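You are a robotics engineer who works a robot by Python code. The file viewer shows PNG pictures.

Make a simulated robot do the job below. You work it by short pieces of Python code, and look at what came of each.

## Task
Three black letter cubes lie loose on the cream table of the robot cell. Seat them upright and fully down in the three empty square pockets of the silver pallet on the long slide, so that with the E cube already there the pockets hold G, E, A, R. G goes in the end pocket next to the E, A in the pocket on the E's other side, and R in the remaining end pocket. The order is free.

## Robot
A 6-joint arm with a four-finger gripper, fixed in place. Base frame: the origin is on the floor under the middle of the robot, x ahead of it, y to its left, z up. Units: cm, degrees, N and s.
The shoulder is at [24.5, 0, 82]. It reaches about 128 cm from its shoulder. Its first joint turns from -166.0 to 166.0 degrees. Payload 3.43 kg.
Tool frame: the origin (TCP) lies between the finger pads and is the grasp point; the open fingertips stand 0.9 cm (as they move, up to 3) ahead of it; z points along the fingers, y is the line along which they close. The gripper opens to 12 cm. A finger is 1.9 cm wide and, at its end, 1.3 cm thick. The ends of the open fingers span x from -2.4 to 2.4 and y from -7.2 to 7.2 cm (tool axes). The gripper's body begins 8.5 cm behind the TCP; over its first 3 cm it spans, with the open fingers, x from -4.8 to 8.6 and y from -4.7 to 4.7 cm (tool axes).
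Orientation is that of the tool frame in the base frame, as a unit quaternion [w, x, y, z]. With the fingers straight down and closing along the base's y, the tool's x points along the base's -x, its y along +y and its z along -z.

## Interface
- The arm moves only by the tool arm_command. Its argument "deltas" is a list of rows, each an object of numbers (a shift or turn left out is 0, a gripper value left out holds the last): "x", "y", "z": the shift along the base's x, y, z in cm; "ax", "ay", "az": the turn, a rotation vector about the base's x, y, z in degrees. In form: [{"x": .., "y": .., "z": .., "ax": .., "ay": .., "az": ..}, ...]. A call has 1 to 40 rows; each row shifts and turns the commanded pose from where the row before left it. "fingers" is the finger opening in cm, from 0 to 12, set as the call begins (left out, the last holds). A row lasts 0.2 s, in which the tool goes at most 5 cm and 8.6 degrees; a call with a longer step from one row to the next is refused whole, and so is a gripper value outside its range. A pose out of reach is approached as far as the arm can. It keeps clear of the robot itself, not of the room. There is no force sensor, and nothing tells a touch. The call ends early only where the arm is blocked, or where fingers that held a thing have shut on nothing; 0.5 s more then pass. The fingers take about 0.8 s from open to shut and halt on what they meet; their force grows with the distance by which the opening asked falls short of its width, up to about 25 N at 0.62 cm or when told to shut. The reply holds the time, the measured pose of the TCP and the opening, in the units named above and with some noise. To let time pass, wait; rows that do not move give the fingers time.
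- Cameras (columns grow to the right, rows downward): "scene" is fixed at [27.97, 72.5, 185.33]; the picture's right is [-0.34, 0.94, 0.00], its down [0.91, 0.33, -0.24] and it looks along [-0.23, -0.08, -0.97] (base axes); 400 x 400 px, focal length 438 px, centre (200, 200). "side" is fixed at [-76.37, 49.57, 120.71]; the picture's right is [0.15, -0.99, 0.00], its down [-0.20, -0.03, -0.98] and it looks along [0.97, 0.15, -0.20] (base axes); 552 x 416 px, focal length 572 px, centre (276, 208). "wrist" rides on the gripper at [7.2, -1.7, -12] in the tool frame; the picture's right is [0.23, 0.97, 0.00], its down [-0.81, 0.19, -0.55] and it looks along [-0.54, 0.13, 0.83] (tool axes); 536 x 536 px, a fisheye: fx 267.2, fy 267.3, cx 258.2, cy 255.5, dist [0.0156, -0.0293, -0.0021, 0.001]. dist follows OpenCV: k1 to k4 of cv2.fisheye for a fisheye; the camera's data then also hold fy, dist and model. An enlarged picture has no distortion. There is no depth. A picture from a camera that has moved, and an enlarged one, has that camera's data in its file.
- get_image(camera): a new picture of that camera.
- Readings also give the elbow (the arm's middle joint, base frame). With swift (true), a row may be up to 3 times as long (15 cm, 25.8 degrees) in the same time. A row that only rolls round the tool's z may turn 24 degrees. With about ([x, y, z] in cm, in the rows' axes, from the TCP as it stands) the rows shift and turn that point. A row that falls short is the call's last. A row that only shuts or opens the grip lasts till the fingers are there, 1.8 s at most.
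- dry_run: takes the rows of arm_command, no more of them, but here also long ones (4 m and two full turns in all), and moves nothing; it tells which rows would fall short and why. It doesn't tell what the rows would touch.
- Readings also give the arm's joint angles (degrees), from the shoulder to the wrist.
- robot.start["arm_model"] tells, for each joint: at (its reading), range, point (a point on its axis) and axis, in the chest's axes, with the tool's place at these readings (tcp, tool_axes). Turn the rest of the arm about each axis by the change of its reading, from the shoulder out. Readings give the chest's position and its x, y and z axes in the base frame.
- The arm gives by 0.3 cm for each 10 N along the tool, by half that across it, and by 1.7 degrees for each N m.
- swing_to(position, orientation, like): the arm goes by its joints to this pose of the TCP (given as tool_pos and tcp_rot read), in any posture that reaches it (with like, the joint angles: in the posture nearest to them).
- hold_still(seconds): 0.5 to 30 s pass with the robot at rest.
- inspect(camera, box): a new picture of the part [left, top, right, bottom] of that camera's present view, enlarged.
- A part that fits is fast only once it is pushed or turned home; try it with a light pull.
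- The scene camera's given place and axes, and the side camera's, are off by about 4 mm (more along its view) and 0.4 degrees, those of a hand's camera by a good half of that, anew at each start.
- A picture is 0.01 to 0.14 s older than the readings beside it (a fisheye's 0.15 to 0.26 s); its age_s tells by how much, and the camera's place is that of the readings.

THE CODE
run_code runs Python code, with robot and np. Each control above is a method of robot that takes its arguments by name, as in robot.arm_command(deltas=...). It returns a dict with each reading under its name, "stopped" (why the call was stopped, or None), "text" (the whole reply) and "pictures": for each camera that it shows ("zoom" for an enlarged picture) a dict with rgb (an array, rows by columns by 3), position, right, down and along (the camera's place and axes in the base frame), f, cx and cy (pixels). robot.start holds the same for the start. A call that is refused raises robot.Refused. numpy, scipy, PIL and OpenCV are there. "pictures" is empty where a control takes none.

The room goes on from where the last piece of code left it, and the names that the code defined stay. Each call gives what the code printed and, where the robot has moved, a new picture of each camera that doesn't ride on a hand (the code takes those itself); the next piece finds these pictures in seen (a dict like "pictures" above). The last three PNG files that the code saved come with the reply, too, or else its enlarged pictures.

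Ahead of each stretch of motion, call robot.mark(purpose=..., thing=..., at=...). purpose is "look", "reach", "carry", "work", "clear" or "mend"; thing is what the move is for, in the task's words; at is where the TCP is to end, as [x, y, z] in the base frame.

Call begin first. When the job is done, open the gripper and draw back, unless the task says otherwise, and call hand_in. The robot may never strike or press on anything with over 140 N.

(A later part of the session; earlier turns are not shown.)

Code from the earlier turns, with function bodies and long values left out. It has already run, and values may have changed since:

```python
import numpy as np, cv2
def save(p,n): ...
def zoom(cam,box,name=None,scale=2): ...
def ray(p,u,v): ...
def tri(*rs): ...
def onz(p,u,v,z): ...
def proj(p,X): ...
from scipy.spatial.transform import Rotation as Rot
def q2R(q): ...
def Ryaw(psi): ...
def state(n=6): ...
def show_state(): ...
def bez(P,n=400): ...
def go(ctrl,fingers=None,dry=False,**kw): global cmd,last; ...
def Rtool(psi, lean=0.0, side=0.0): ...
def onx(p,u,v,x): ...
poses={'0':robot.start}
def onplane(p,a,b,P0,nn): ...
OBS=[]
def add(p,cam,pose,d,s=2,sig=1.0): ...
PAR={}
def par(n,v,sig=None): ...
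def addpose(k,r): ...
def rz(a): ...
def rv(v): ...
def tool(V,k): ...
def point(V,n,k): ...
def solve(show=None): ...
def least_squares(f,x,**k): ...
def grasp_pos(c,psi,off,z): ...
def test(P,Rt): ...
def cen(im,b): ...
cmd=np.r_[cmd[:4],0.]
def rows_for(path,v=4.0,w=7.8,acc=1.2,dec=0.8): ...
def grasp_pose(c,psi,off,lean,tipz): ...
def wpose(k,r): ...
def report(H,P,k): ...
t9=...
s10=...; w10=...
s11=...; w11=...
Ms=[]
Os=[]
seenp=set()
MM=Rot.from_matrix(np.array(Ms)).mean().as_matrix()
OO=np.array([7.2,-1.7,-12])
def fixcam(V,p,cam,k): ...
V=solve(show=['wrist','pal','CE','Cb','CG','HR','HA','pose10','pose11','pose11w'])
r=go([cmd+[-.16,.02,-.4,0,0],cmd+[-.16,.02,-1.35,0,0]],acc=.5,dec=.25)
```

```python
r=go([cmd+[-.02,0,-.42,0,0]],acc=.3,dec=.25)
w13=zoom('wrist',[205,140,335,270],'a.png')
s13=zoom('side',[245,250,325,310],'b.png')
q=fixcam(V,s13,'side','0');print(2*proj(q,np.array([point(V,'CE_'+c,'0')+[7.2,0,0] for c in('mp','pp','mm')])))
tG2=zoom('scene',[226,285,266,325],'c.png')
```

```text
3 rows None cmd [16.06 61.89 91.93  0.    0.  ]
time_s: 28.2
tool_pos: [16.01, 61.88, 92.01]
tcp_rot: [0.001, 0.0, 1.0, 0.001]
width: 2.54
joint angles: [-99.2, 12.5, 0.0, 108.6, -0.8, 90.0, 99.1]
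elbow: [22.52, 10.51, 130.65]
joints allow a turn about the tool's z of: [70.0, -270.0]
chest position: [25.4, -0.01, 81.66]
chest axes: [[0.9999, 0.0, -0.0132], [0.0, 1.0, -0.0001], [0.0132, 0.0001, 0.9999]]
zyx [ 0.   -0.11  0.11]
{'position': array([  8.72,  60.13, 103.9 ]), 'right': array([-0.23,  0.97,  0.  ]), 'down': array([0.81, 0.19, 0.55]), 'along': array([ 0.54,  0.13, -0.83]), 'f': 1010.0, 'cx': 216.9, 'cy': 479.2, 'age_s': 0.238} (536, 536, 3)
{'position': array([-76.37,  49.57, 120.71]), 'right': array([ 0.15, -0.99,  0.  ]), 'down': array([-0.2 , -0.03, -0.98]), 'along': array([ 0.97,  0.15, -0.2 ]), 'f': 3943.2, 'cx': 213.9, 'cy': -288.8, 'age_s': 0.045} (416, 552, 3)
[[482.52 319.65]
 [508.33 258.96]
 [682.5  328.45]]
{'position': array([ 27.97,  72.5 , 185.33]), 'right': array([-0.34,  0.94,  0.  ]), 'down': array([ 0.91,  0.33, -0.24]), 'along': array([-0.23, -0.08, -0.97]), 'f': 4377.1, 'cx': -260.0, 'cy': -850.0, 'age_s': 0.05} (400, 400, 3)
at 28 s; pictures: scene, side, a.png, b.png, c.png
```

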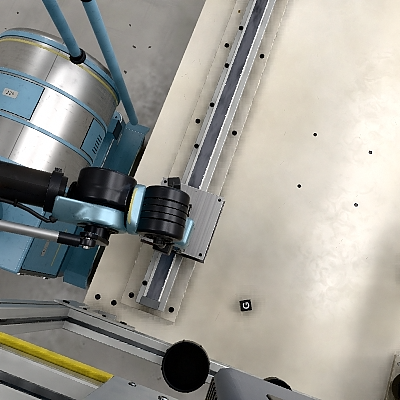

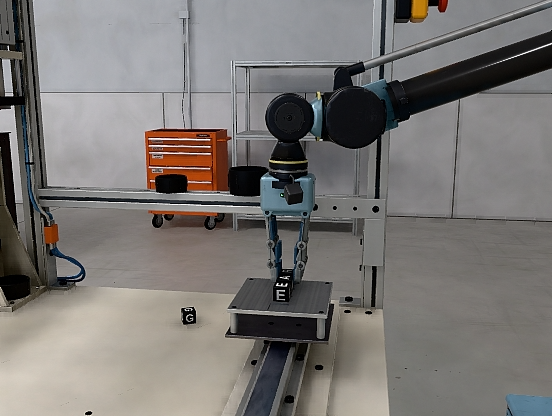

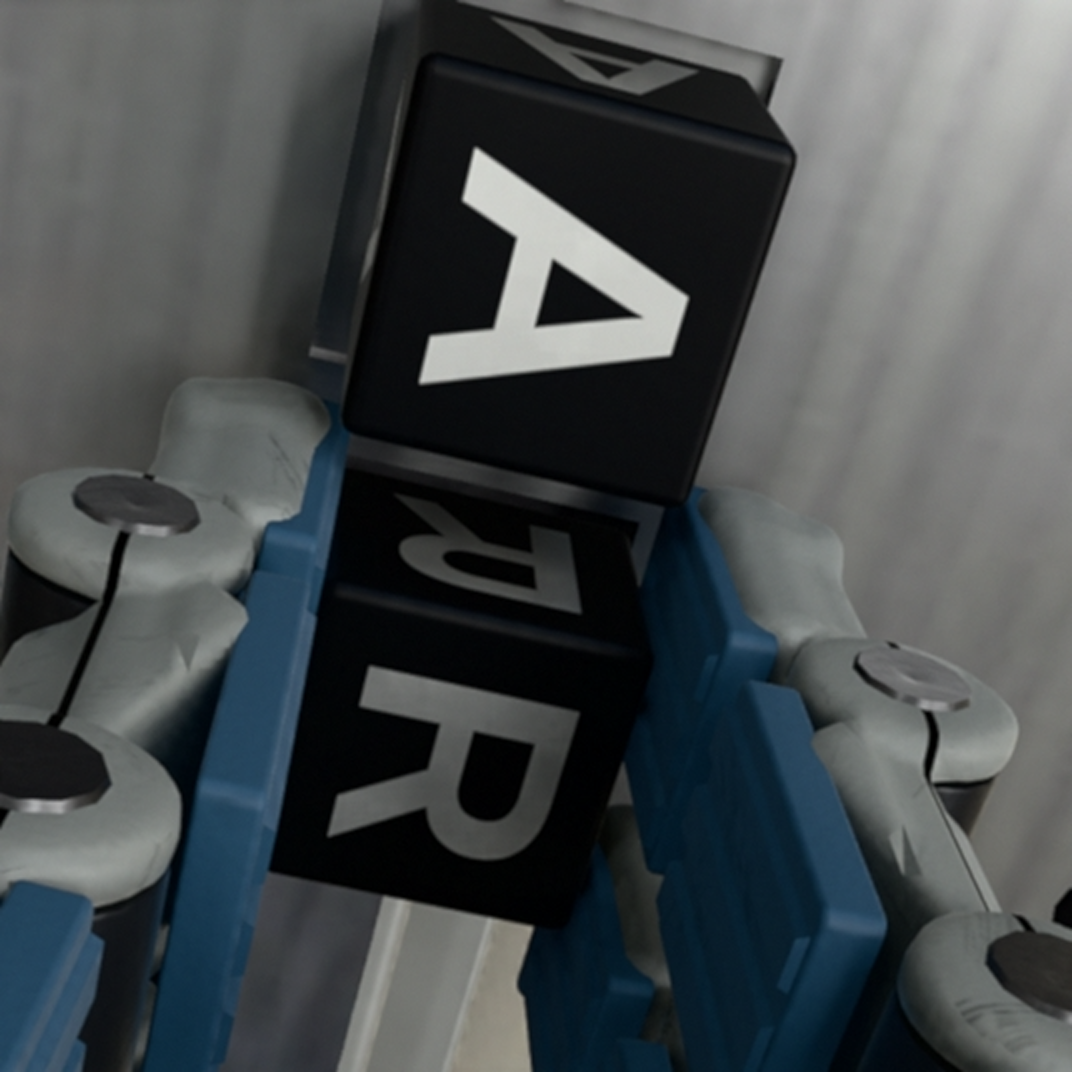

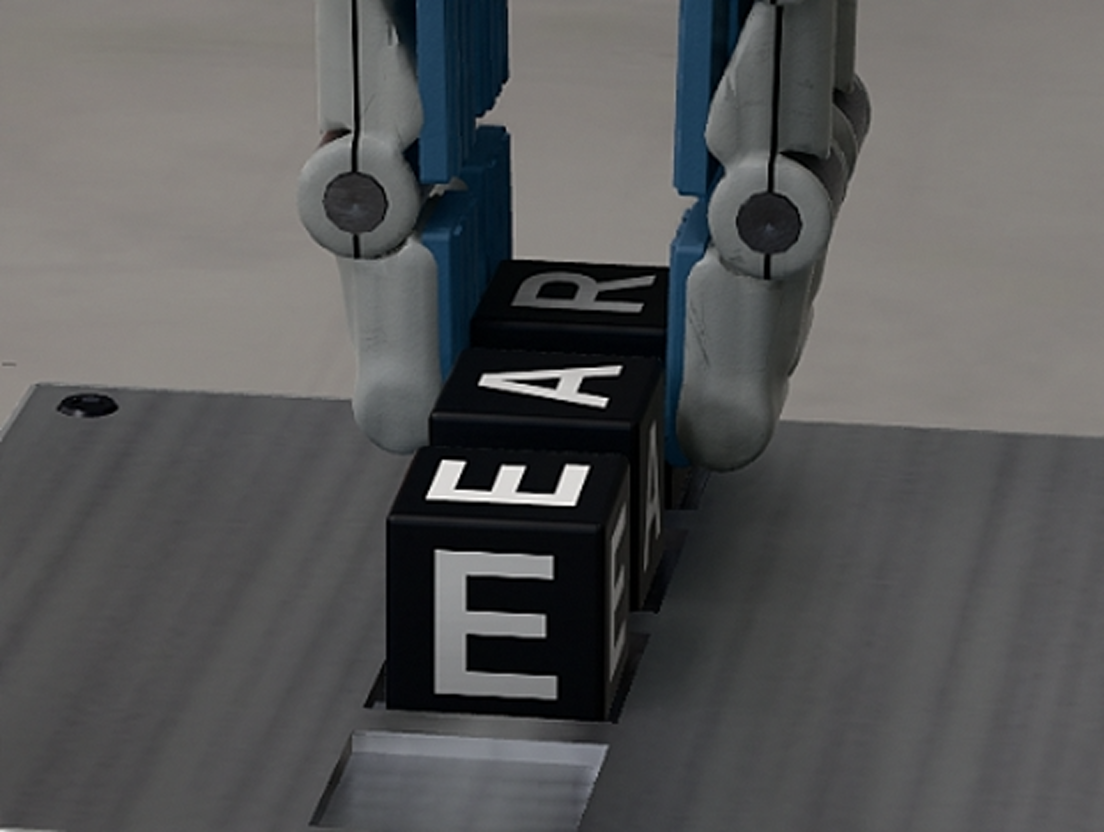

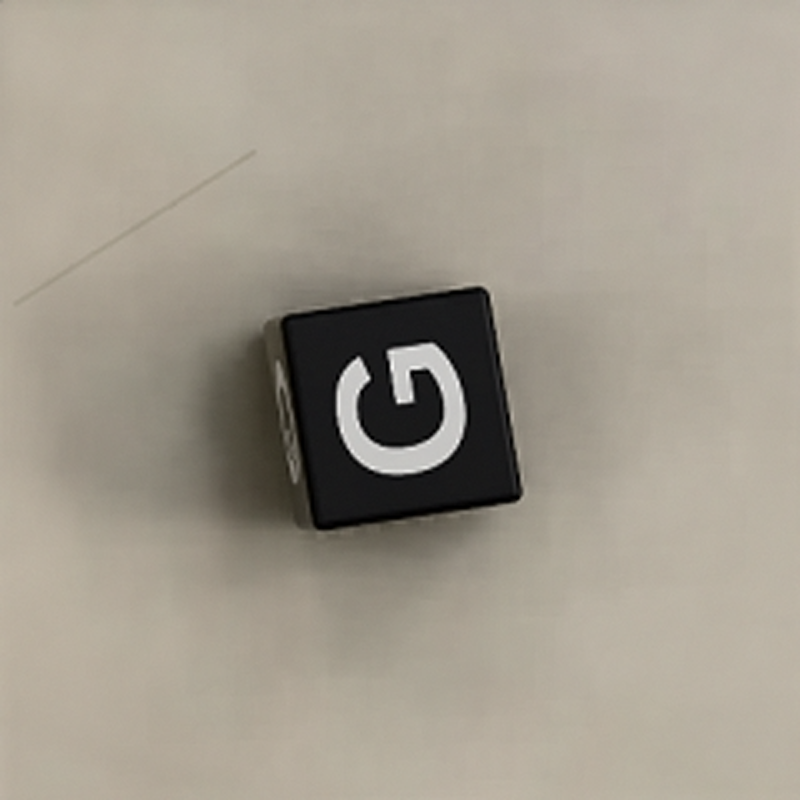

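```python
gG=grasp_pose('CG',27.6,0.32,0,77.75)+[.03,.05,.0,0,0];print(gG)
ctrl=[cmd+[.1,0,7,0,0],cmd+[.1,0,9,0,0],[22,81,99,27.6,0],gG+[0,0,11,0,0],gG+[0,0,3.5,0,0]]
rows,Q=rows_for(bez([cmd]+ctrl),v=4.2,dec=.7);txt=robot.dry_run(deltas=rows)['text'];print(txt)
def rod(q,y=41):
    d=q[:2]-[24.3,0];rr=np.linalg.norm(d);u=d/rr;W=np.array([rr-10,q[2]+24.3-82]);L=np.linalg.norm(W)
    a=np.arctan2(W[1],W[0])+np.arccos((49.8**2+L*L-44.2**2)/(2*49.8*L));E=49.8*np.array([np.cos(a),np.sin(a)])
    s=(y+8.8*u[0])/u[1];return 24.3+s*u[0]+8.8*u[1],82+8.5+np.interp(s,[E[0],W[0]],[E[1],W[1]])
print(np.array([np.r_[q,rod(q)] for q in Q]))
ok=all(not(rod(q)[0]>32 and rod(q)[1]>132.5) for q in Q);print(ok)
if txt.startswith('every') and ok:
    robot.mark(purpose='clear',thing='R cube',at=[16.0,61.9,92.0])
    r=robot.arm_command(deltas=[{}],fingers=5.5);print(r['text'])
    robot.mark(purpose='reach',thing='G cube',at=gG[:3].round(1).tolist())
    r=go(ctrl,v=4.2,dec=.7);addpose('14',r);wpose('14w',r)
    w14=zoom('wrist',[185,145,355,315],'a.png')
    s14=zoom('side',[120,210,260,330],'b.png')
    s14b=zoom('side',[245,250,325,310],'c.png')
```

```text
[23.94 82.31 80.75 27.6   0.  ]
every row is in reach
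[[ 16.06  61.89  91.93   0.     0.    27.72 128.96]
 [ 16.07  61.89  92.64   0.     0.    27.73 129.45]
 [ 16.12  61.98  94.48   0.14   0.    27.77 130.76]
 [ 16.52  63.13  97.13   1.78   0.    28.11 132.8 ]
 [ 17.68  66.62  98.39   6.72   0.    29.07 133.97]
 [ 19.01  70.46  98.07  12.1    0.    30.04 133.86]
 [ 20.34  74.15  96.92  17.17   0.    30.92 133.06]
 [ 21.64  77.51  95.02  21.7    0.    31.7  131.75]
 [ 22.73  80.07  92.51  25.02   0.    32.3  130.24]
 [ 23.43  81.51  89.87  26.78   0.    32.66 128.94]
 [ 23.78  82.1   87.55  27.43   0.    32.84 127.98]
 [ 23.91  82.28  85.8   27.58   0.    32.91 127.33]
 [ 23.94  82.31  84.7   27.6    0.    32.92 126.95]
 [ 23.94  82.31  84.25  27.6    0.    32.92 126.8 ]]
True
time_s: 29.0
tool_pos: [16.08, 61.84, 92.06]
tcp_rot: [0.0, 0.0, 1.0, 0.001]
width: 5.41
joint angles: [-99.2, 12.4, 0.0, 108.6, -0.8, 90.0, 99.0]
elbow: [22.92, 10.67, 130.69]
joints allow a turn about the tool's z of: [70.0, -270.0]
chest position: [25.4, -0.01, 81.66]
chest axes: [[0.9999, 0.0, -0.0132], [0.0, 1.0, -0.0001], [0.0132, 0.0001, 0.9999]]
13 rows None cmd [23.94 82.31 84.25 27.6   0.  ]
time_s: 31.9
tool_pos: [23.85, 82.21, 84.36]
tcp_rot: [0.0, -0.236, 0.972, -0.001]
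width: 5.41
joint angles: [-91.5, 37.0, 0.0, 106.9, -0.8, 90.0, 64.2]
elbow: [23.76, 29.91, 121.93]
joints allow a turn about the tool's z of: [110.0, -230.0]
chest position: [25.4, -0.01, 81.66]
chest axes: [[0.9999, 0.0, -0.0132], [0.0, 1.0, -0.0002], [0.0132, 0.0002, 0.9999]]
zyx [27.29 -0.03 -0.11]
{'position': array([17.97, 77.39, 96.29]), 'right': array([-0.65,  0.76,  0.  ]), 'down': array([0.63, 0.54, 0.55]), 'along': array([ 0.42,  0.36, -0.83]), 'f': 765.2, 'cx': 227.7, 'cy': 353.3, 'age_s': 0.242} (536, 536, 3)
{'position': array([-76.37,  49.57, 120.71]), 'right': array([ 0.15, -0.99,  0.  ]), 'down': array([-0.2 , -0.03, -0.98]), 'along': array([ 0.97,  0.15, -0.2 ]), 'f': 1981.1, 'cx': 574.1, 'cy': -6.9, 'age_s': 0.049} (416, 552, 3)
{'position': array([-76.37,  49.57, 120.71]), 'right': array([ 0.15, -0.99,  0.  ]), 'down': array([-0.2 , -0.03, -0.98]), 'along': array([ 0.97,  0.15, -0.2 ]), 'f': 3943.2, 'cx': 213.9, 'cy': -288.8, 'age_s': 0.049} (416, 552, 3)
at 32 s; pictures: scene, side, a.png, b.png, c.png
```

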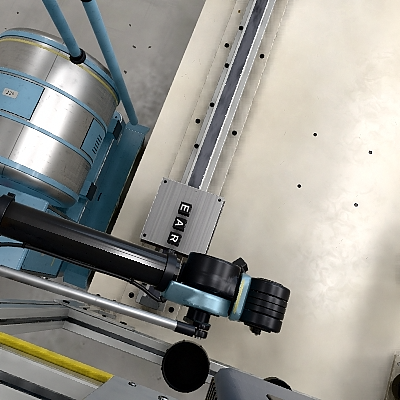

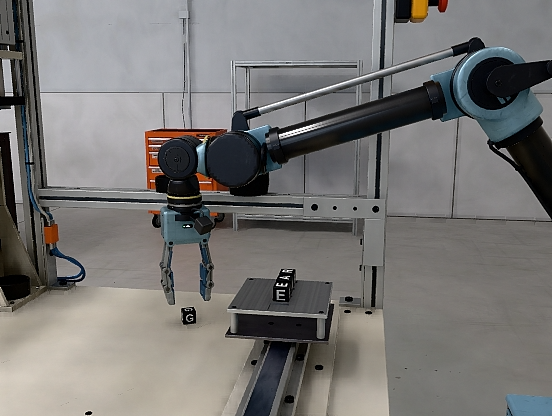

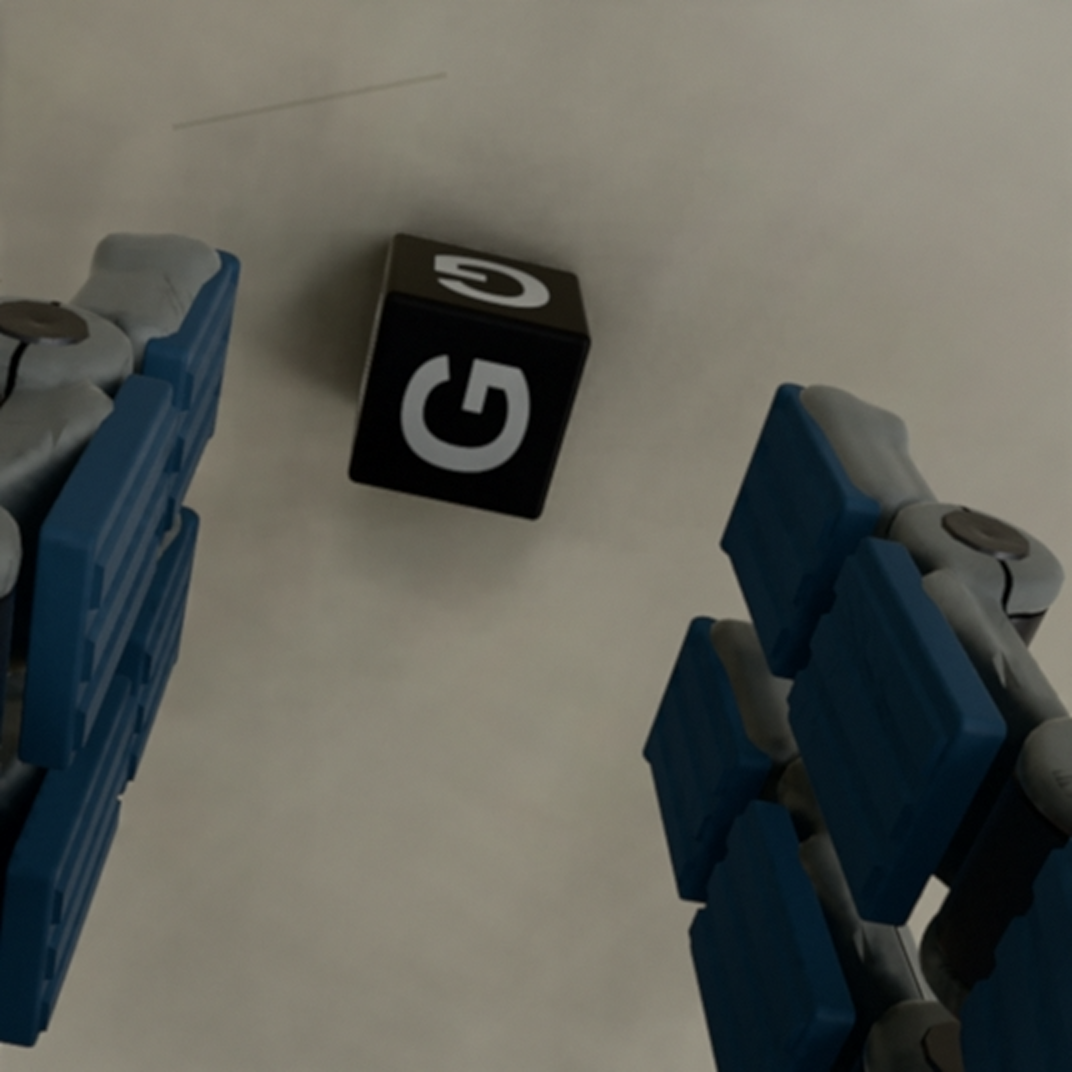

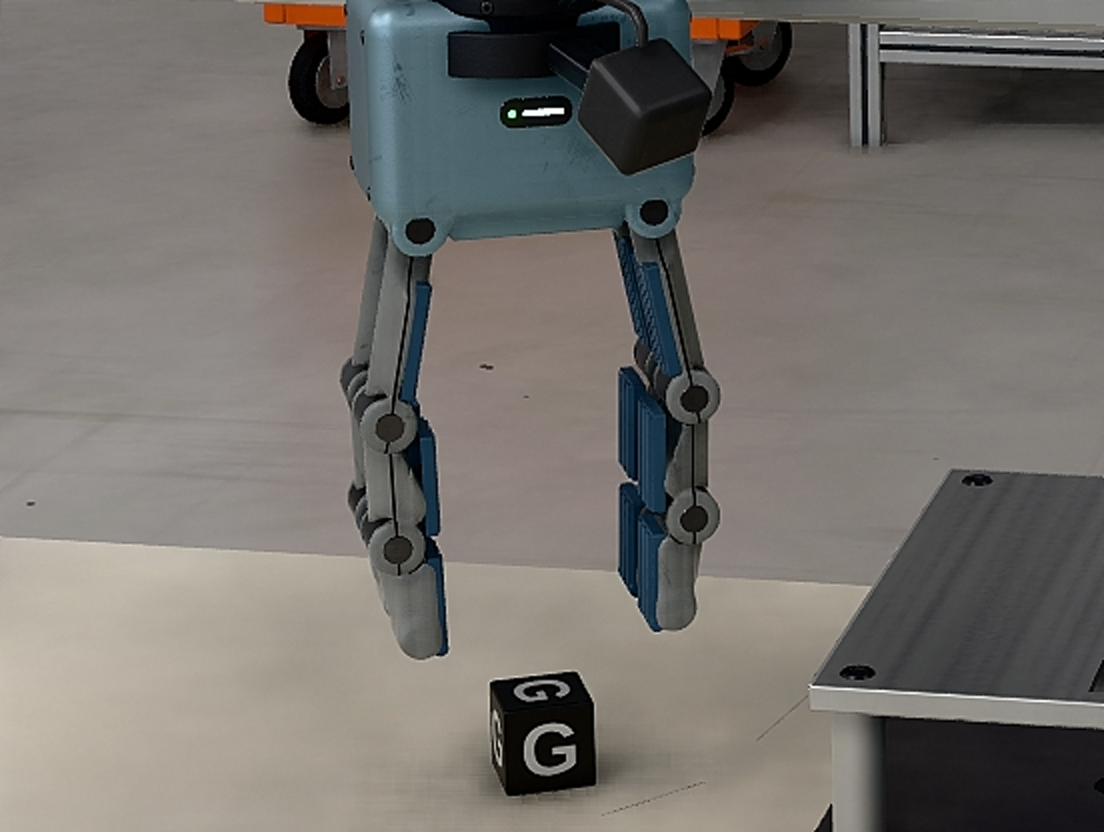

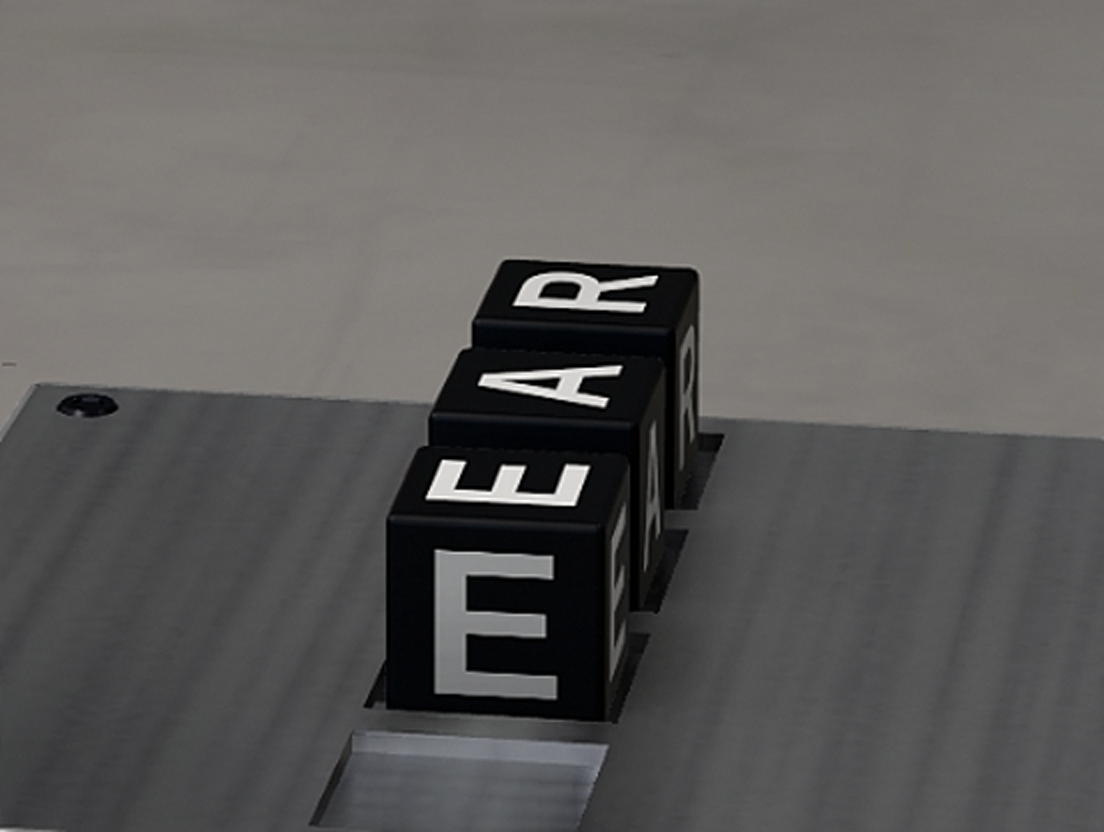

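```python
add(w14,'wrist','14w',{'CG_pp':(388,291),'CG_pm':(592,337),'CG_mm':(539,521),'CG_mp':(347,481),'CG_ppb':(393,232),'CG_pmb':(577,274)})
add(s14,'side','14',{'V_pp':(420,230),'V_pm':(653,212)})
V=solve(show=['wrist','pal','CG','pose14','pose14w'])
g=grasp_pose('CG',V['CG'][3]+180,0.32,0,V['CG'][2]-1.5);d=g[:3]-tool(V,'14')[0];print(g,d)
if np.abs(d[:2]).max()<.4:
    robot.mark(purpose='reach',thing='G cube',at=g[:3].round(1).tolist())
    r=go([cmd+np.r_[d*[.6,.6,1],0,0]],acc=.8,dec=.5)
    r=robot.arm_command(deltas=[{}],fingers=1.6);print(r['text']);addpose('15',r)
    w15=zoom('wrist',[185,145,355,315],'a.png')
    s15=zoom('side',[120,220,260,340],'b.png')
ctrl=[cmd+[-.3,0,10,0,0],[19,78,99,80,0],[5.5,63,101,178,0],[4.72,61.84,99,180,0],[4.72,61.84,93.7,180,0]]
rows,Q=rows_for(bez([cmd]+ctrl),v=4.2,w=8.3,dec=.6);txt=robot.dry_run(deltas=rows)['text'];print(txt)
print(np.array([np.r_[q,rod(q)] for q in Q]))
```

```text
wrist [-0.04  0.01 -0.03  0.18 -0.06 -0.04] +- [0.02 0.05 0.07 0.08 0.07 0.08]
pal [10.41 61.79 88.29  0.02] +- [0.05 0.03 0.08 0.08]
CG [  23.64   82.11   79.26 -152.38] +- [0.05 0.03 0.08 0.31]
pose14 [-0.02  0.02 -0.06  0.   -0.02 -0.  ] +- [0.05 0.04 0.04 0.1  0.1  0.1 ]
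pose14w [ 0.04  0.02  0.14  0.01  0.06 -0.01] +- [0.05 0.04 0.08 0.14 0.14 0.15]
rms 0.48834502474667946 []
[23.92 82.25 80.76 27.62  0.  ] [ 0.09  0.03 -3.54]
5 rows None cmd [24.   82.33 80.71 27.6   0.  ]
time_s: 33.2
tool_pos: [23.96, 82.24, 80.79]
tcp_rot: [0.0, -0.236, 0.972, -0.001]
width: 5.41
joint angles: [-91.4, 38.4, 0.0, 110.8, -0.8, 90.0, 64.1]
elbow: [23.69, 30.7, 120.82]
joints allow a turn about the tool's z of: [110.0, -230.0]
chest position: [25.4, -0.01, 81.66]
chest axes: [[0.9999, 0.0, -0.0132], [0.0, 1.0, -0.0001], [0.0132, 0.0001, 0.9999]]
zyx [27.29 -0.03 -0.11]
time_s: 34.0
tool_pos: [23.95, 82.21, 80.84]
tcp_rot: [0.0, -0.236, 0.972, -0.001]
width: 2.53
joint angles: [-91.4, 38.4, 0.0, 110.8, -0.7, 90.0, 64.1]
elbow: [23.87, 30.67, 121.01]
joints allow a turn about the tool's z of: [110.0, -230.0]
chest position: [25.4, -0.01, 81.66]
chest axes: [[0.9999, 0.0, -0.0132], [0.0, 1.0, -0.0001], [0.0132, 0.0001, 0.9999]]
{'position': array([18.27, 77.34, 92.65]), 'right': array([-0.65,  0.76, -0.  ]), 'down': array([0.63, 0.54, 0.55]), 'along': array([ 0.42,  0.36, -0.83]), 'f': 765.2, 'cx': 227.7, 'cy': 353.3, 'age_s': 0.245} (536, 536, 3)
{'position': array([-76.37,  49.57, 120.71]), 'right': array([ 0.15, -0.99,  0.  ]), 'down': array([-0.2 , -0.03, -0.98]), 'along': array([ 0.97,  0.15, -0.2 ]), 'f': 1981.1, 'cx': 574.1, 'cy': -41.6, 'age_s': 0.019} (416, 552, 3)
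every row is in reach
[[ 24.    82.33  80.71  27.6    0.    32.95 125.6 ]
 [ 23.97  82.32  81.45  27.72   0.    32.93 125.85]
 [ 23.79  82.2   83.31  29.06   0.    32.85 126.5 ]
 [ 23.22  81.7   86.11  34.16   0.    32.56 127.57]
 [ 22.35  80.87  88.55  42.     0.    32.11 128.62]
 [ 21.43  79.97  90.33  50.08   0.    31.64 129.46]
 [ 20.5   79.03  91.74  58.16   0.    31.14 130.18]
 [ 19.56  78.06  92.91  66.24   0.    30.63 130.81]
 [ 18.6   77.07  93.92  74.32   0.    30.09 131.38]
 [ 17.63  76.05  94.8   82.39   0.    29.54 131.89]
 [ 16.64  75.01  95.56  90.47   0.    28.96 132.35]
 [ 15.64  73.95  96.24  98.55   0.    28.36 132.76]
 [ 14.63  72.86  96.82 106.63   0.    27.74 133.13]
 [ 13.61  71.76  97.33 114.71   0.    27.09 133.45]
 [ 12.58  70.64  97.75 122.78   0.    26.42 133.72]
 [ 11.53  69.5   98.1  130.86   0.    25.72 133.93]
 [ 10.47  68.34  98.36 138.94   0.    24.98 134.09]
 [  9.4   67.16  98.52 147.02   0.    24.22 134.17]
 [  8.31  65.94  98.55 155.1    0.    23.41 134.16]
 [  7.28  64.8   98.41 162.56   0.    22.63 134.03]
 [  6.39  63.79  98.09 168.9    0.    21.93 133.76]
 [  5.64  62.93  97.51 174.12   0.    21.32 133.33]
 [  5.02  62.21  96.44 178.21   0.    20.81 132.56]
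 [  4.76  61.89  95.01 179.81   0.    20.58 131.58]
 [  4.72  61.84  94.07 179.99   0.    20.55 130.96]
 [  4.72  61.84  93.7  180.     0.    20.55 130.72]]
at 34 s; pictures: scene, side, a.png, b.png
```

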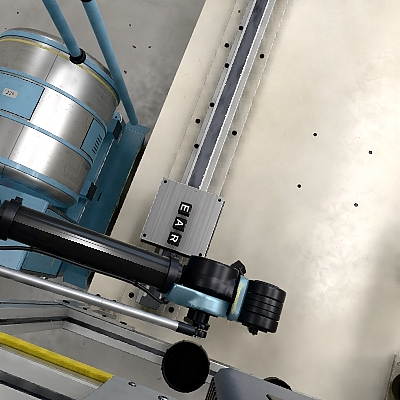

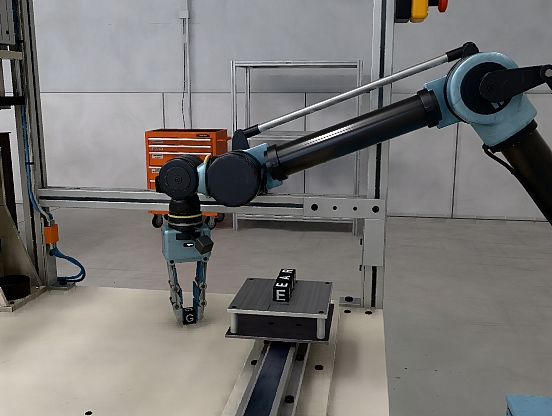

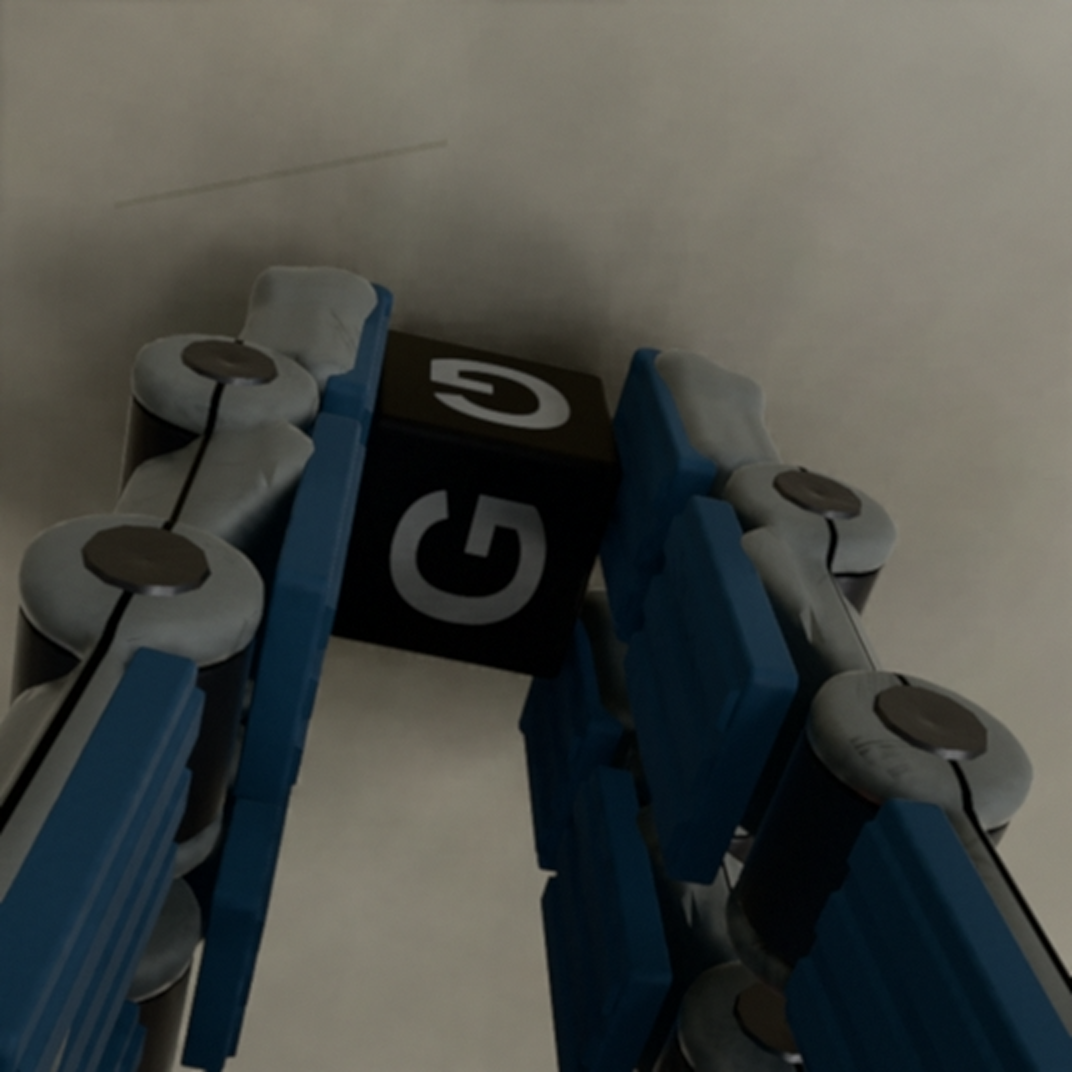

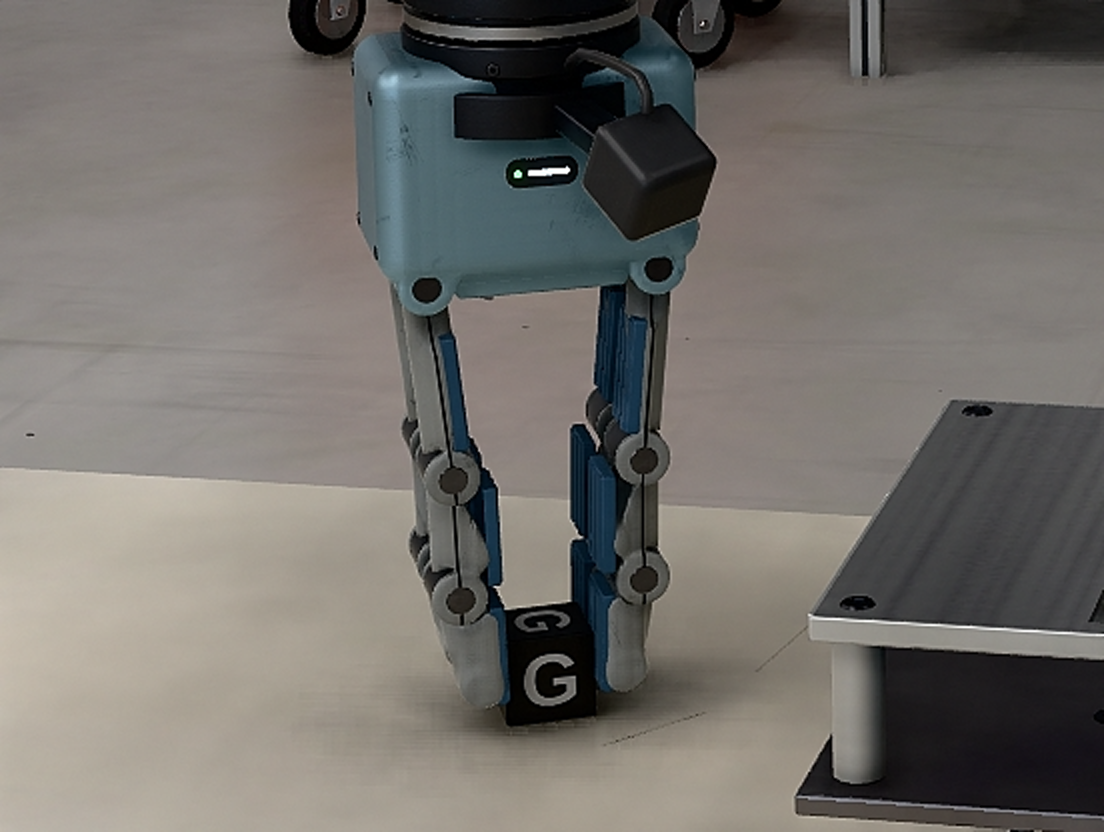

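```python
robot.mark(purpose='carry',thing='G cube',at=[4.65,61.8,92.0])
r=go(ctrl,v=4.2,w=8.3,dec=.6);addpose('16',r);wpose('16w',r)
w16=zoom('wrist',[165,105,375,315],'a.png')
s16=zoom('side',[230,245,330,320],'b.png')
```

```text
25 rows None cmd [  4.72  61.84  93.7  180.     0.  ]
time_s: 39.3
tool_pos: [4.55, 61.7, 93.79]
tcp_rot: [0.004, 1.0, -0.003, 0.0]
width: 2.53
joint angles: [-109.1, 15.1, 0.0, 105.7, -0.5, 90.7, -70.6]
elbow: [20.17, 12.4, 130.11]
joints allow a turn about the tool's z of: [240.0, -100.0]
chest position: [25.4, -0.01, 81.66]
chest axes: [[0.9999, 0.0, -0.0132], [0.0, 1.0, -0.0001], [0.0132, 0.0001, 0.9999]]
zyx [179.66   0.    -0.46]
{'position': array([ 11.7 ,  63.38, 105.72]), 'right': array([ 0.23, -0.97,  0.01]), 'down': array([-0.81, -0.18,  0.55]), 'along': array([-0.54, -0.13, -0.83]), 'f': 570.4, 'cx': 233.7, 'cy': 393.5, 'age_s': 0.251} (536, 536, 3)
{'position': array([-76.37,  49.57, 120.71]), 'right': array([ 0.15, -0.99,  0.  ]), 'down': array([-0.2 , -0.03, -0.98]), 'along': array([ 0.97,  0.15, -0.2 ]), 'f': 3154.5, 'cx': 253.9, 'cy': -203.2, 'age_s': 0.025} (416, 552, 3)
at 39 s; pictures: scene, side, a.png, b.png
```

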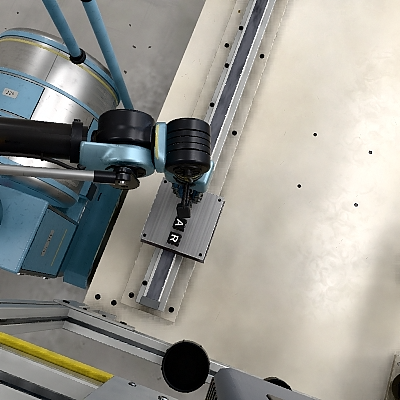

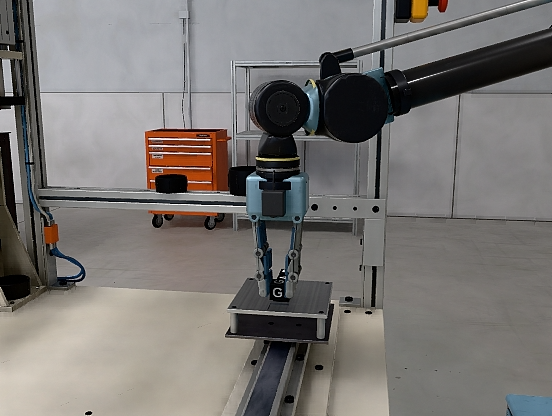

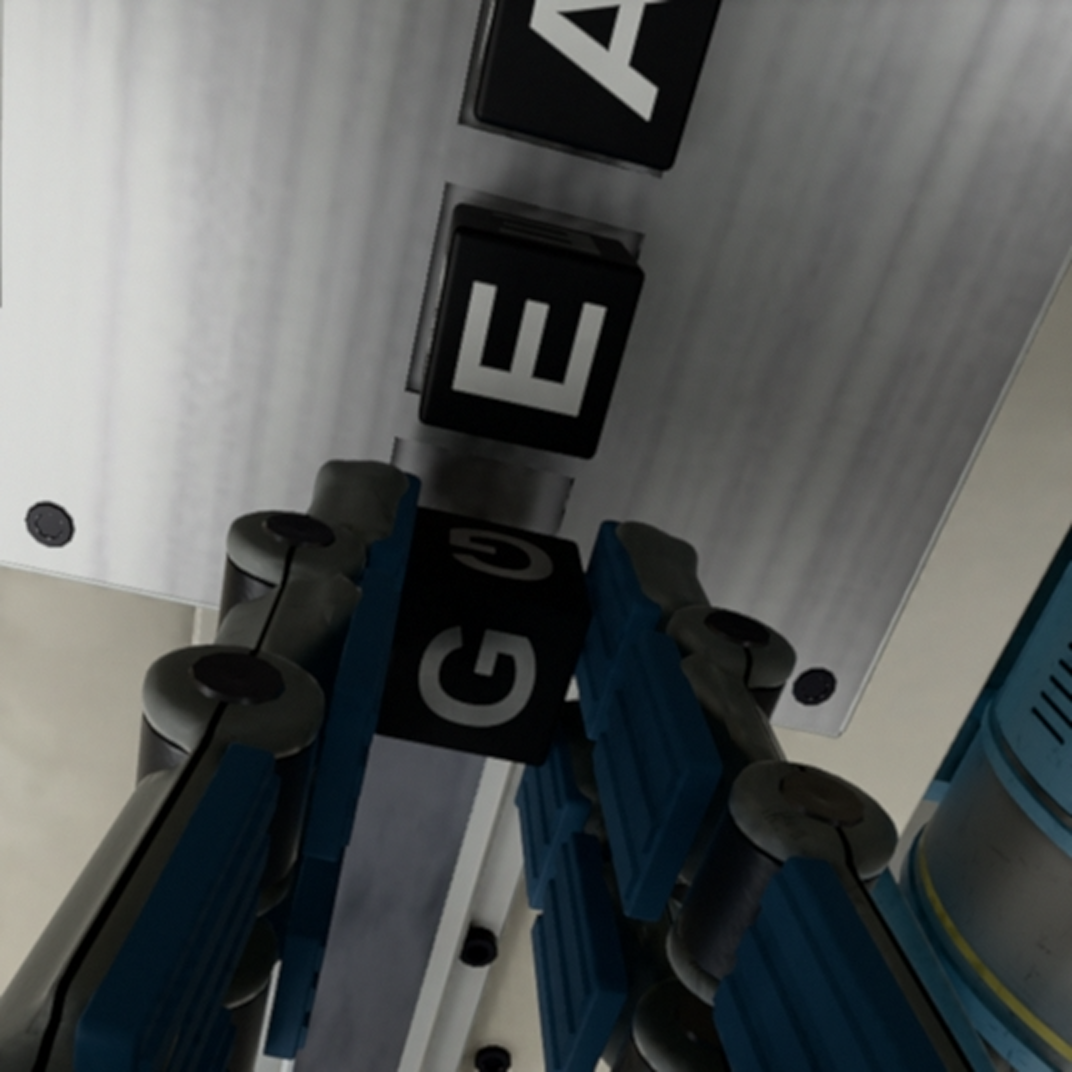

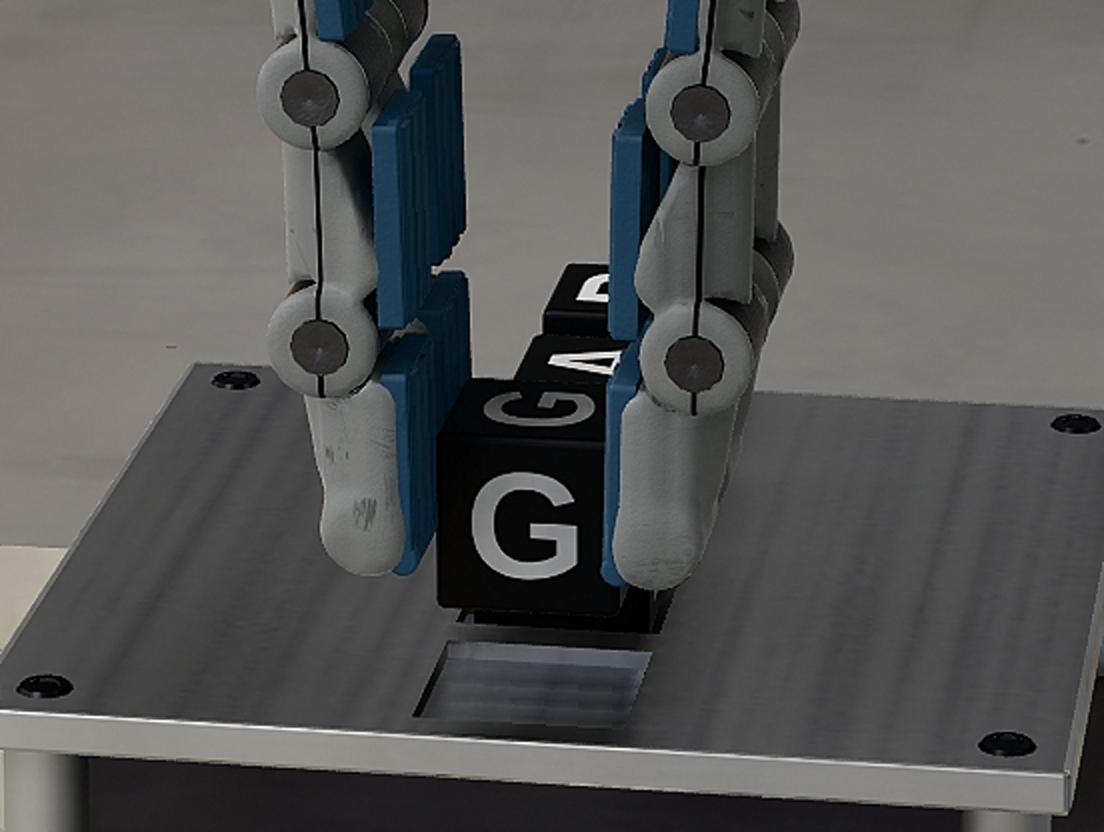

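```python
par('HG',[-.35,0,-1.52,0,0,0],[1,.05,.2,1,.5,.7])
add(w15,'wrist','15',{'HG_mp':(620,467),'HG_pp':(555,679),'HG_mpb':(601,378)})
add(s15,'side','15',{'V_pp':(426,290),'V_pm':(658,270),'HG_mpb':(508,726),'HG_mmb':(597,716)})
add(w16,'wrist','16w',{'HG_pp':(542,767),'HG_mpb':(577,541),'S_mp':(50,524),'S_mm':(814,686),'PA_mp':(459,123),'PA_mm':(661,178),'PE_pp':(446,183),'PE_pm':(644,234),'PE_mp':(404,391),'PG_pp':(395,437),'PG_pm':(573,479),'CE_pm':(647,269),'CE_mm':(592,461),'CE_mp':(417,422),'Cb_mp':(473,119),'Cb_mm':(672,173)})
add(s16,'side','16',{'HG_pm':(437,432),'HG_mm':(465,377),'HG_pmb':(437,608),'HG_ppb':(617,616),'PG_mp':(413,717),'PG_pp':(445,641),'PG_pm':(653,652),'S_mp':(45,686),'S_mm':(1007,744)})
V=solve(show=['wrist','pal','CE','HG','pose16','pose16w'])
report('HG','PG','16');report('HG','PG','16w')
def need(H,P,k):return np.mean([point(V,f'{P}_{c}',k)-point(V,f'{H}_{c}b',k) for c in('mm','mp','pp','pm')],0)
d=(need('HG','PG','16')+need('HG','PG','16w'))/2;d[1]=need('HG','PG','16')[1]-.04;print(d)
if np.abs(d[:2]).max()<.35:
    r=go([cmd+[d[0],d[1],-.4,.3,0],cmd+[d[0],d[1],-1.35,.3,0]],acc=.5,dec=.25)
    w17=zoom('wrist',[205,140,335,270],'a.png')
    s17=zoom('side',[240,265,320,325],'b.png')
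```

```text
wrist [-0.04  0.01 -0.03  0.18 -0.06 -0.06] +- [0.02 0.05 0.06 0.07 0.07 0.08]
pal [10.41 61.79 88.3   0.  ] +- [0.04 0.03 0.07 0.08]
CE [ 8.61 61.79 90.51  0.92] +- [0.04 0.03 0.07 0.24]
pose16 [-0.    0.01  0.    0.01  0.    0.  ] +- [0.05 0.03 0.04 0.1  0.1  0.1 ]
pose16w [ 0.   -0.07  0.22  0.04 -0.02  0.1 ] +- [0.06 0.04 0.05 0.13 0.14 0.1 ]
HG [-0.34 -0.   -1.48  0.32  0.1  -0.59] +- [0.03 0.02 0.08 0.38 0.29 0.41]
rms 0.49271022448281226 []
16 cube bottom [[ 6.08 62.9  89.85]
 [ 6.08 60.45 89.87]
 [ 3.63 60.46 89.89]
 [ 3.64 62.9  89.87]] centre [ 4.86 61.68 89.87] pocket [ 5.01 61.79 88.3 ] need [ 0.15  0.12 -1.57] tcp [ 4.55 61.71 93.79] tcp goal [ 4.7  61.83 92.22]
16w cube bottom [[ 6.08 62.82 90.06]
 [ 6.09 60.38 90.09]
 [ 3.64 60.37 90.11]
 [ 3.64 62.82 90.09]] centre [ 4.86 61.6  90.09] pocket [ 5.01 61.79 88.3 ] need [ 0.15  0.2  -1.79] tcp [ 4.55 61.63 94.01] tcp goal [ 4.7  61.83 92.22]
[ 0.15  0.08 -1.68]
4 rows None cmd [  4.87  61.92  92.35 180.3    0.  ]
time_s: 40.4
tool_pos: [4.77, 61.88, 92.35]
tcp_rot: [0.004, 1.0, 0.002, -0.001]
width: 2.53
joint angles: [-108.9, 15.7, 0.0, 107.4, -0.5, 90.6, -71.3]
elbow: [20.01, 12.74, 129.88]
joints allow a turn about the tool's z of: [240.0, -100.0]
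chest position: [25.4, -0.01, 81.66]
chest axes: [[0.9999, 0.0, -0.0131], [0.0, 1.0, -0.0001], [0.0131, 0.0001, 0.9999]]
zyx [-179.77    0.11   -0.46]
{'position': array([ 11.77,  63.74, 104.28]), 'right': array([ 0.24, -0.97,  0.01]), 'down': array([-0.81, -0.19,  0.56]), 'along': array([-0.54, -0.14, -0.83]), 'f': 1010.0, 'cx': 216.9, 'cy': 479.2, 'age_s': 0.253} (536, 536, 3)
{'position': array([-76.37,  49.57, 120.71]), 'right': array([ 0.15, -0.99,  0.  ]), 'down': array([-0.2 , -0.03, -0.98]), 'along': array([ 0.97,  0.15, -0.2 ]), 'f': 3943.2, 'cx': 248.4, 'cy': -392.3, 'age_s': 0.026} (416, 552, 3)
at 40 s; pictures: scene, side, a.png, b.png
```

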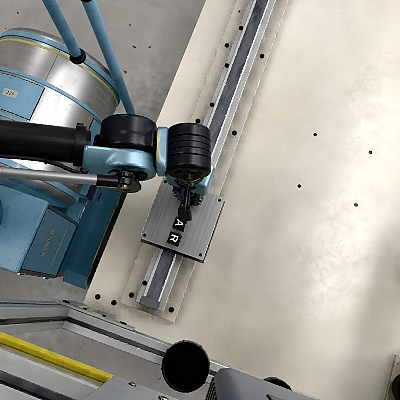

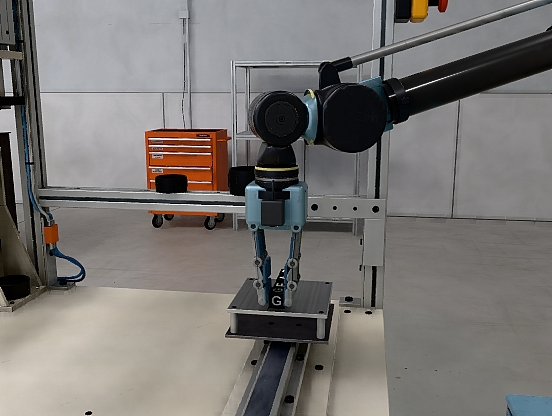

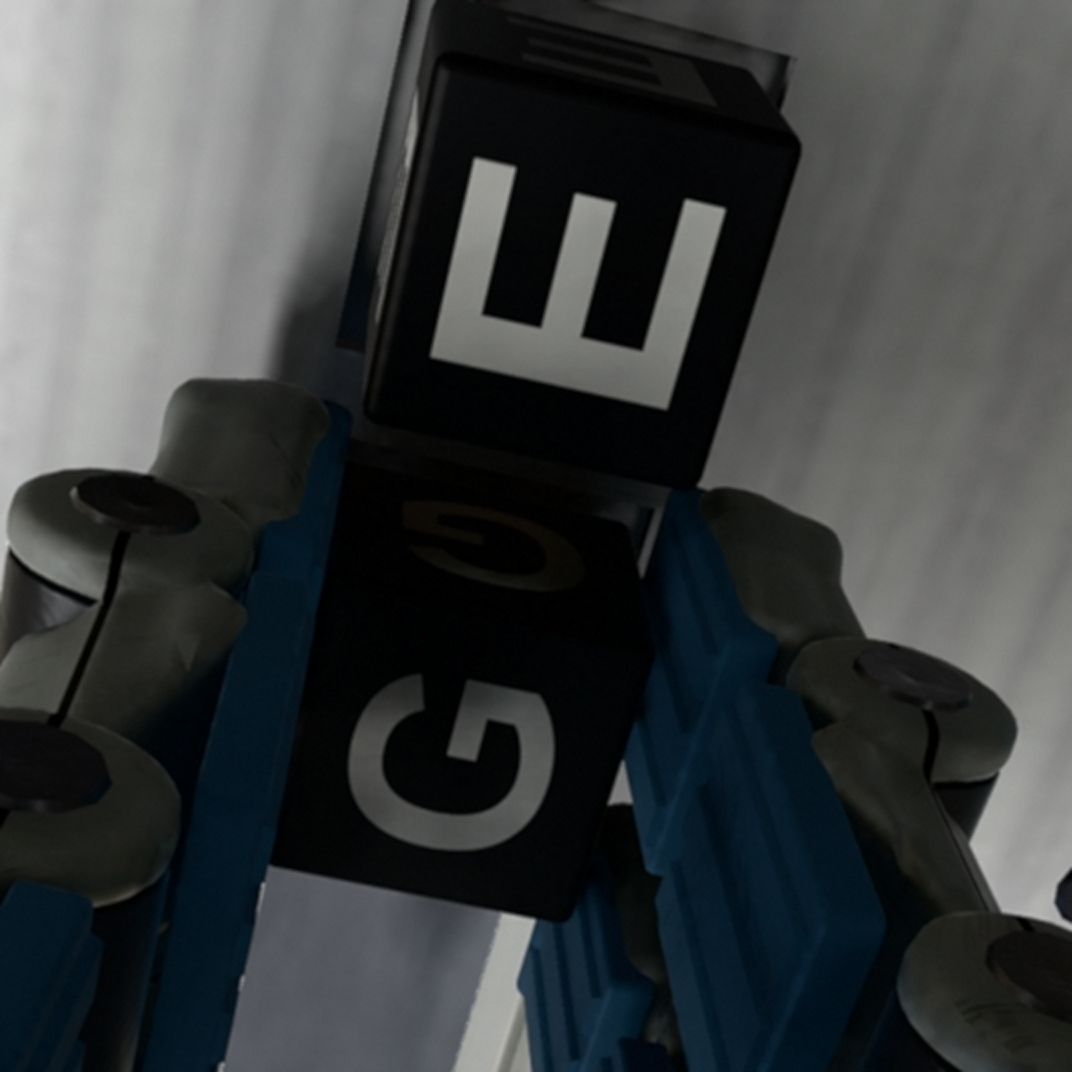

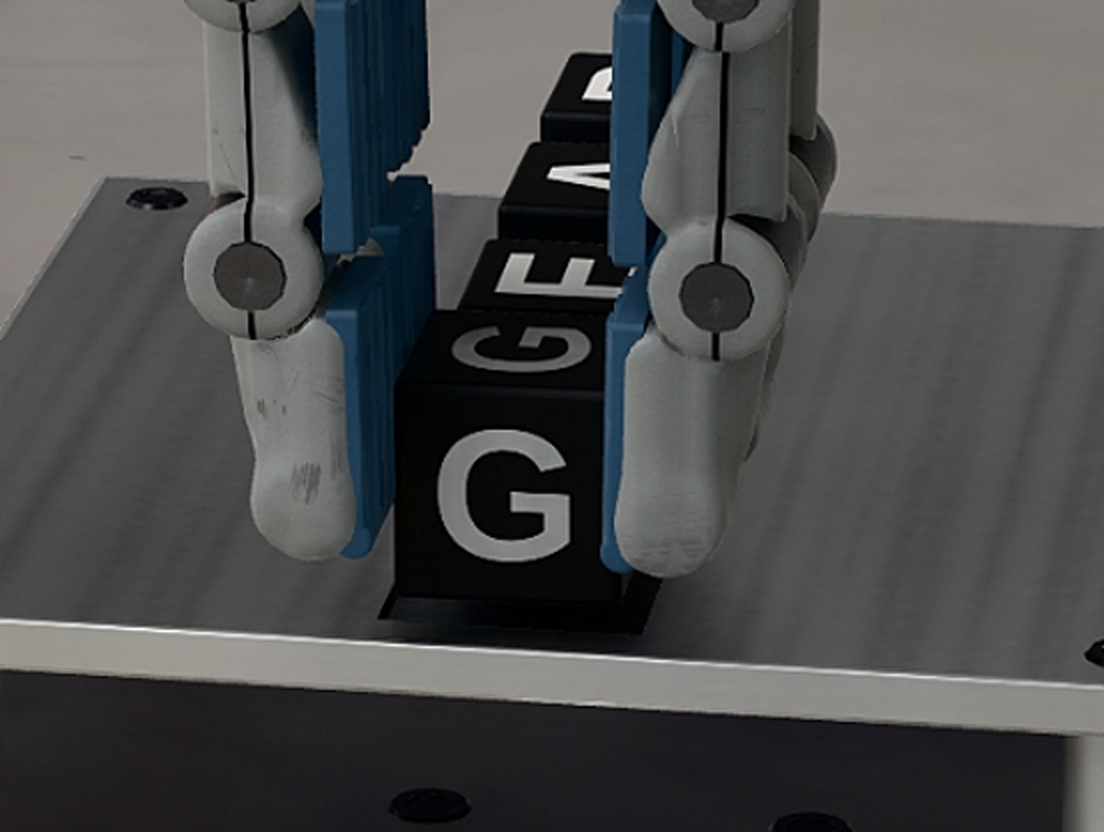

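```python
r=go([cmd+[-.07,-.08,-.15,0,0],cmd+[-.07,-.08,-.42,0,0]],acc=.3,dec=.25)
s18=zoom('side',[240,265,320,325],'b.png')
q=fixcam(V,s18,'side','0');print(2*proj(q,np.array([point(V,'CE_'+c,'0')+[-3.6,0,0] for c in('mp','pp','mm')])))
```

```text
3 rows None cmd [  4.8   61.84  91.93 180.3    0.  ]
time_s: 41.4
tool_pos: [4.75, 61.82, 92.01]
tcp_rot: [0.004, 1.0, 0.002, -0.001]
width: 2.53
joint angles: [-108.9, 15.7, 0.0, 107.9, -0.5, 90.6, -71.3]
elbow: [20.01, 12.74, 129.88]
joints allow a turn about the tool's z of: [240.0, -100.0]
chest position: [25.4, -0.01, 81.66]
chest axes: [[0.9999, 0.0, -0.0131], [0.0, 1.0, -0.0001], [0.0131, 0.0001, 0.9999]]
zyx [-179.77    0.11   -0.46]
{'position': array([-76.37,  49.57, 120.71]), 'right': array([ 0.15, -0.99,  0.  ]), 'down': array([-0.2 , -0.03, -0.98]), 'along': array([ 0.97,  0.15, -0.2 ]), 'f': 3943.2, 'cx': 248.4, 'cy': -392.3, 'age_s': 0.028} (416, 552, 3)
[[402.93 420.54]
 [436.07 344.39]
 [626.96 431.72]]
at 41 s; pictures: scene, side, b.png
```

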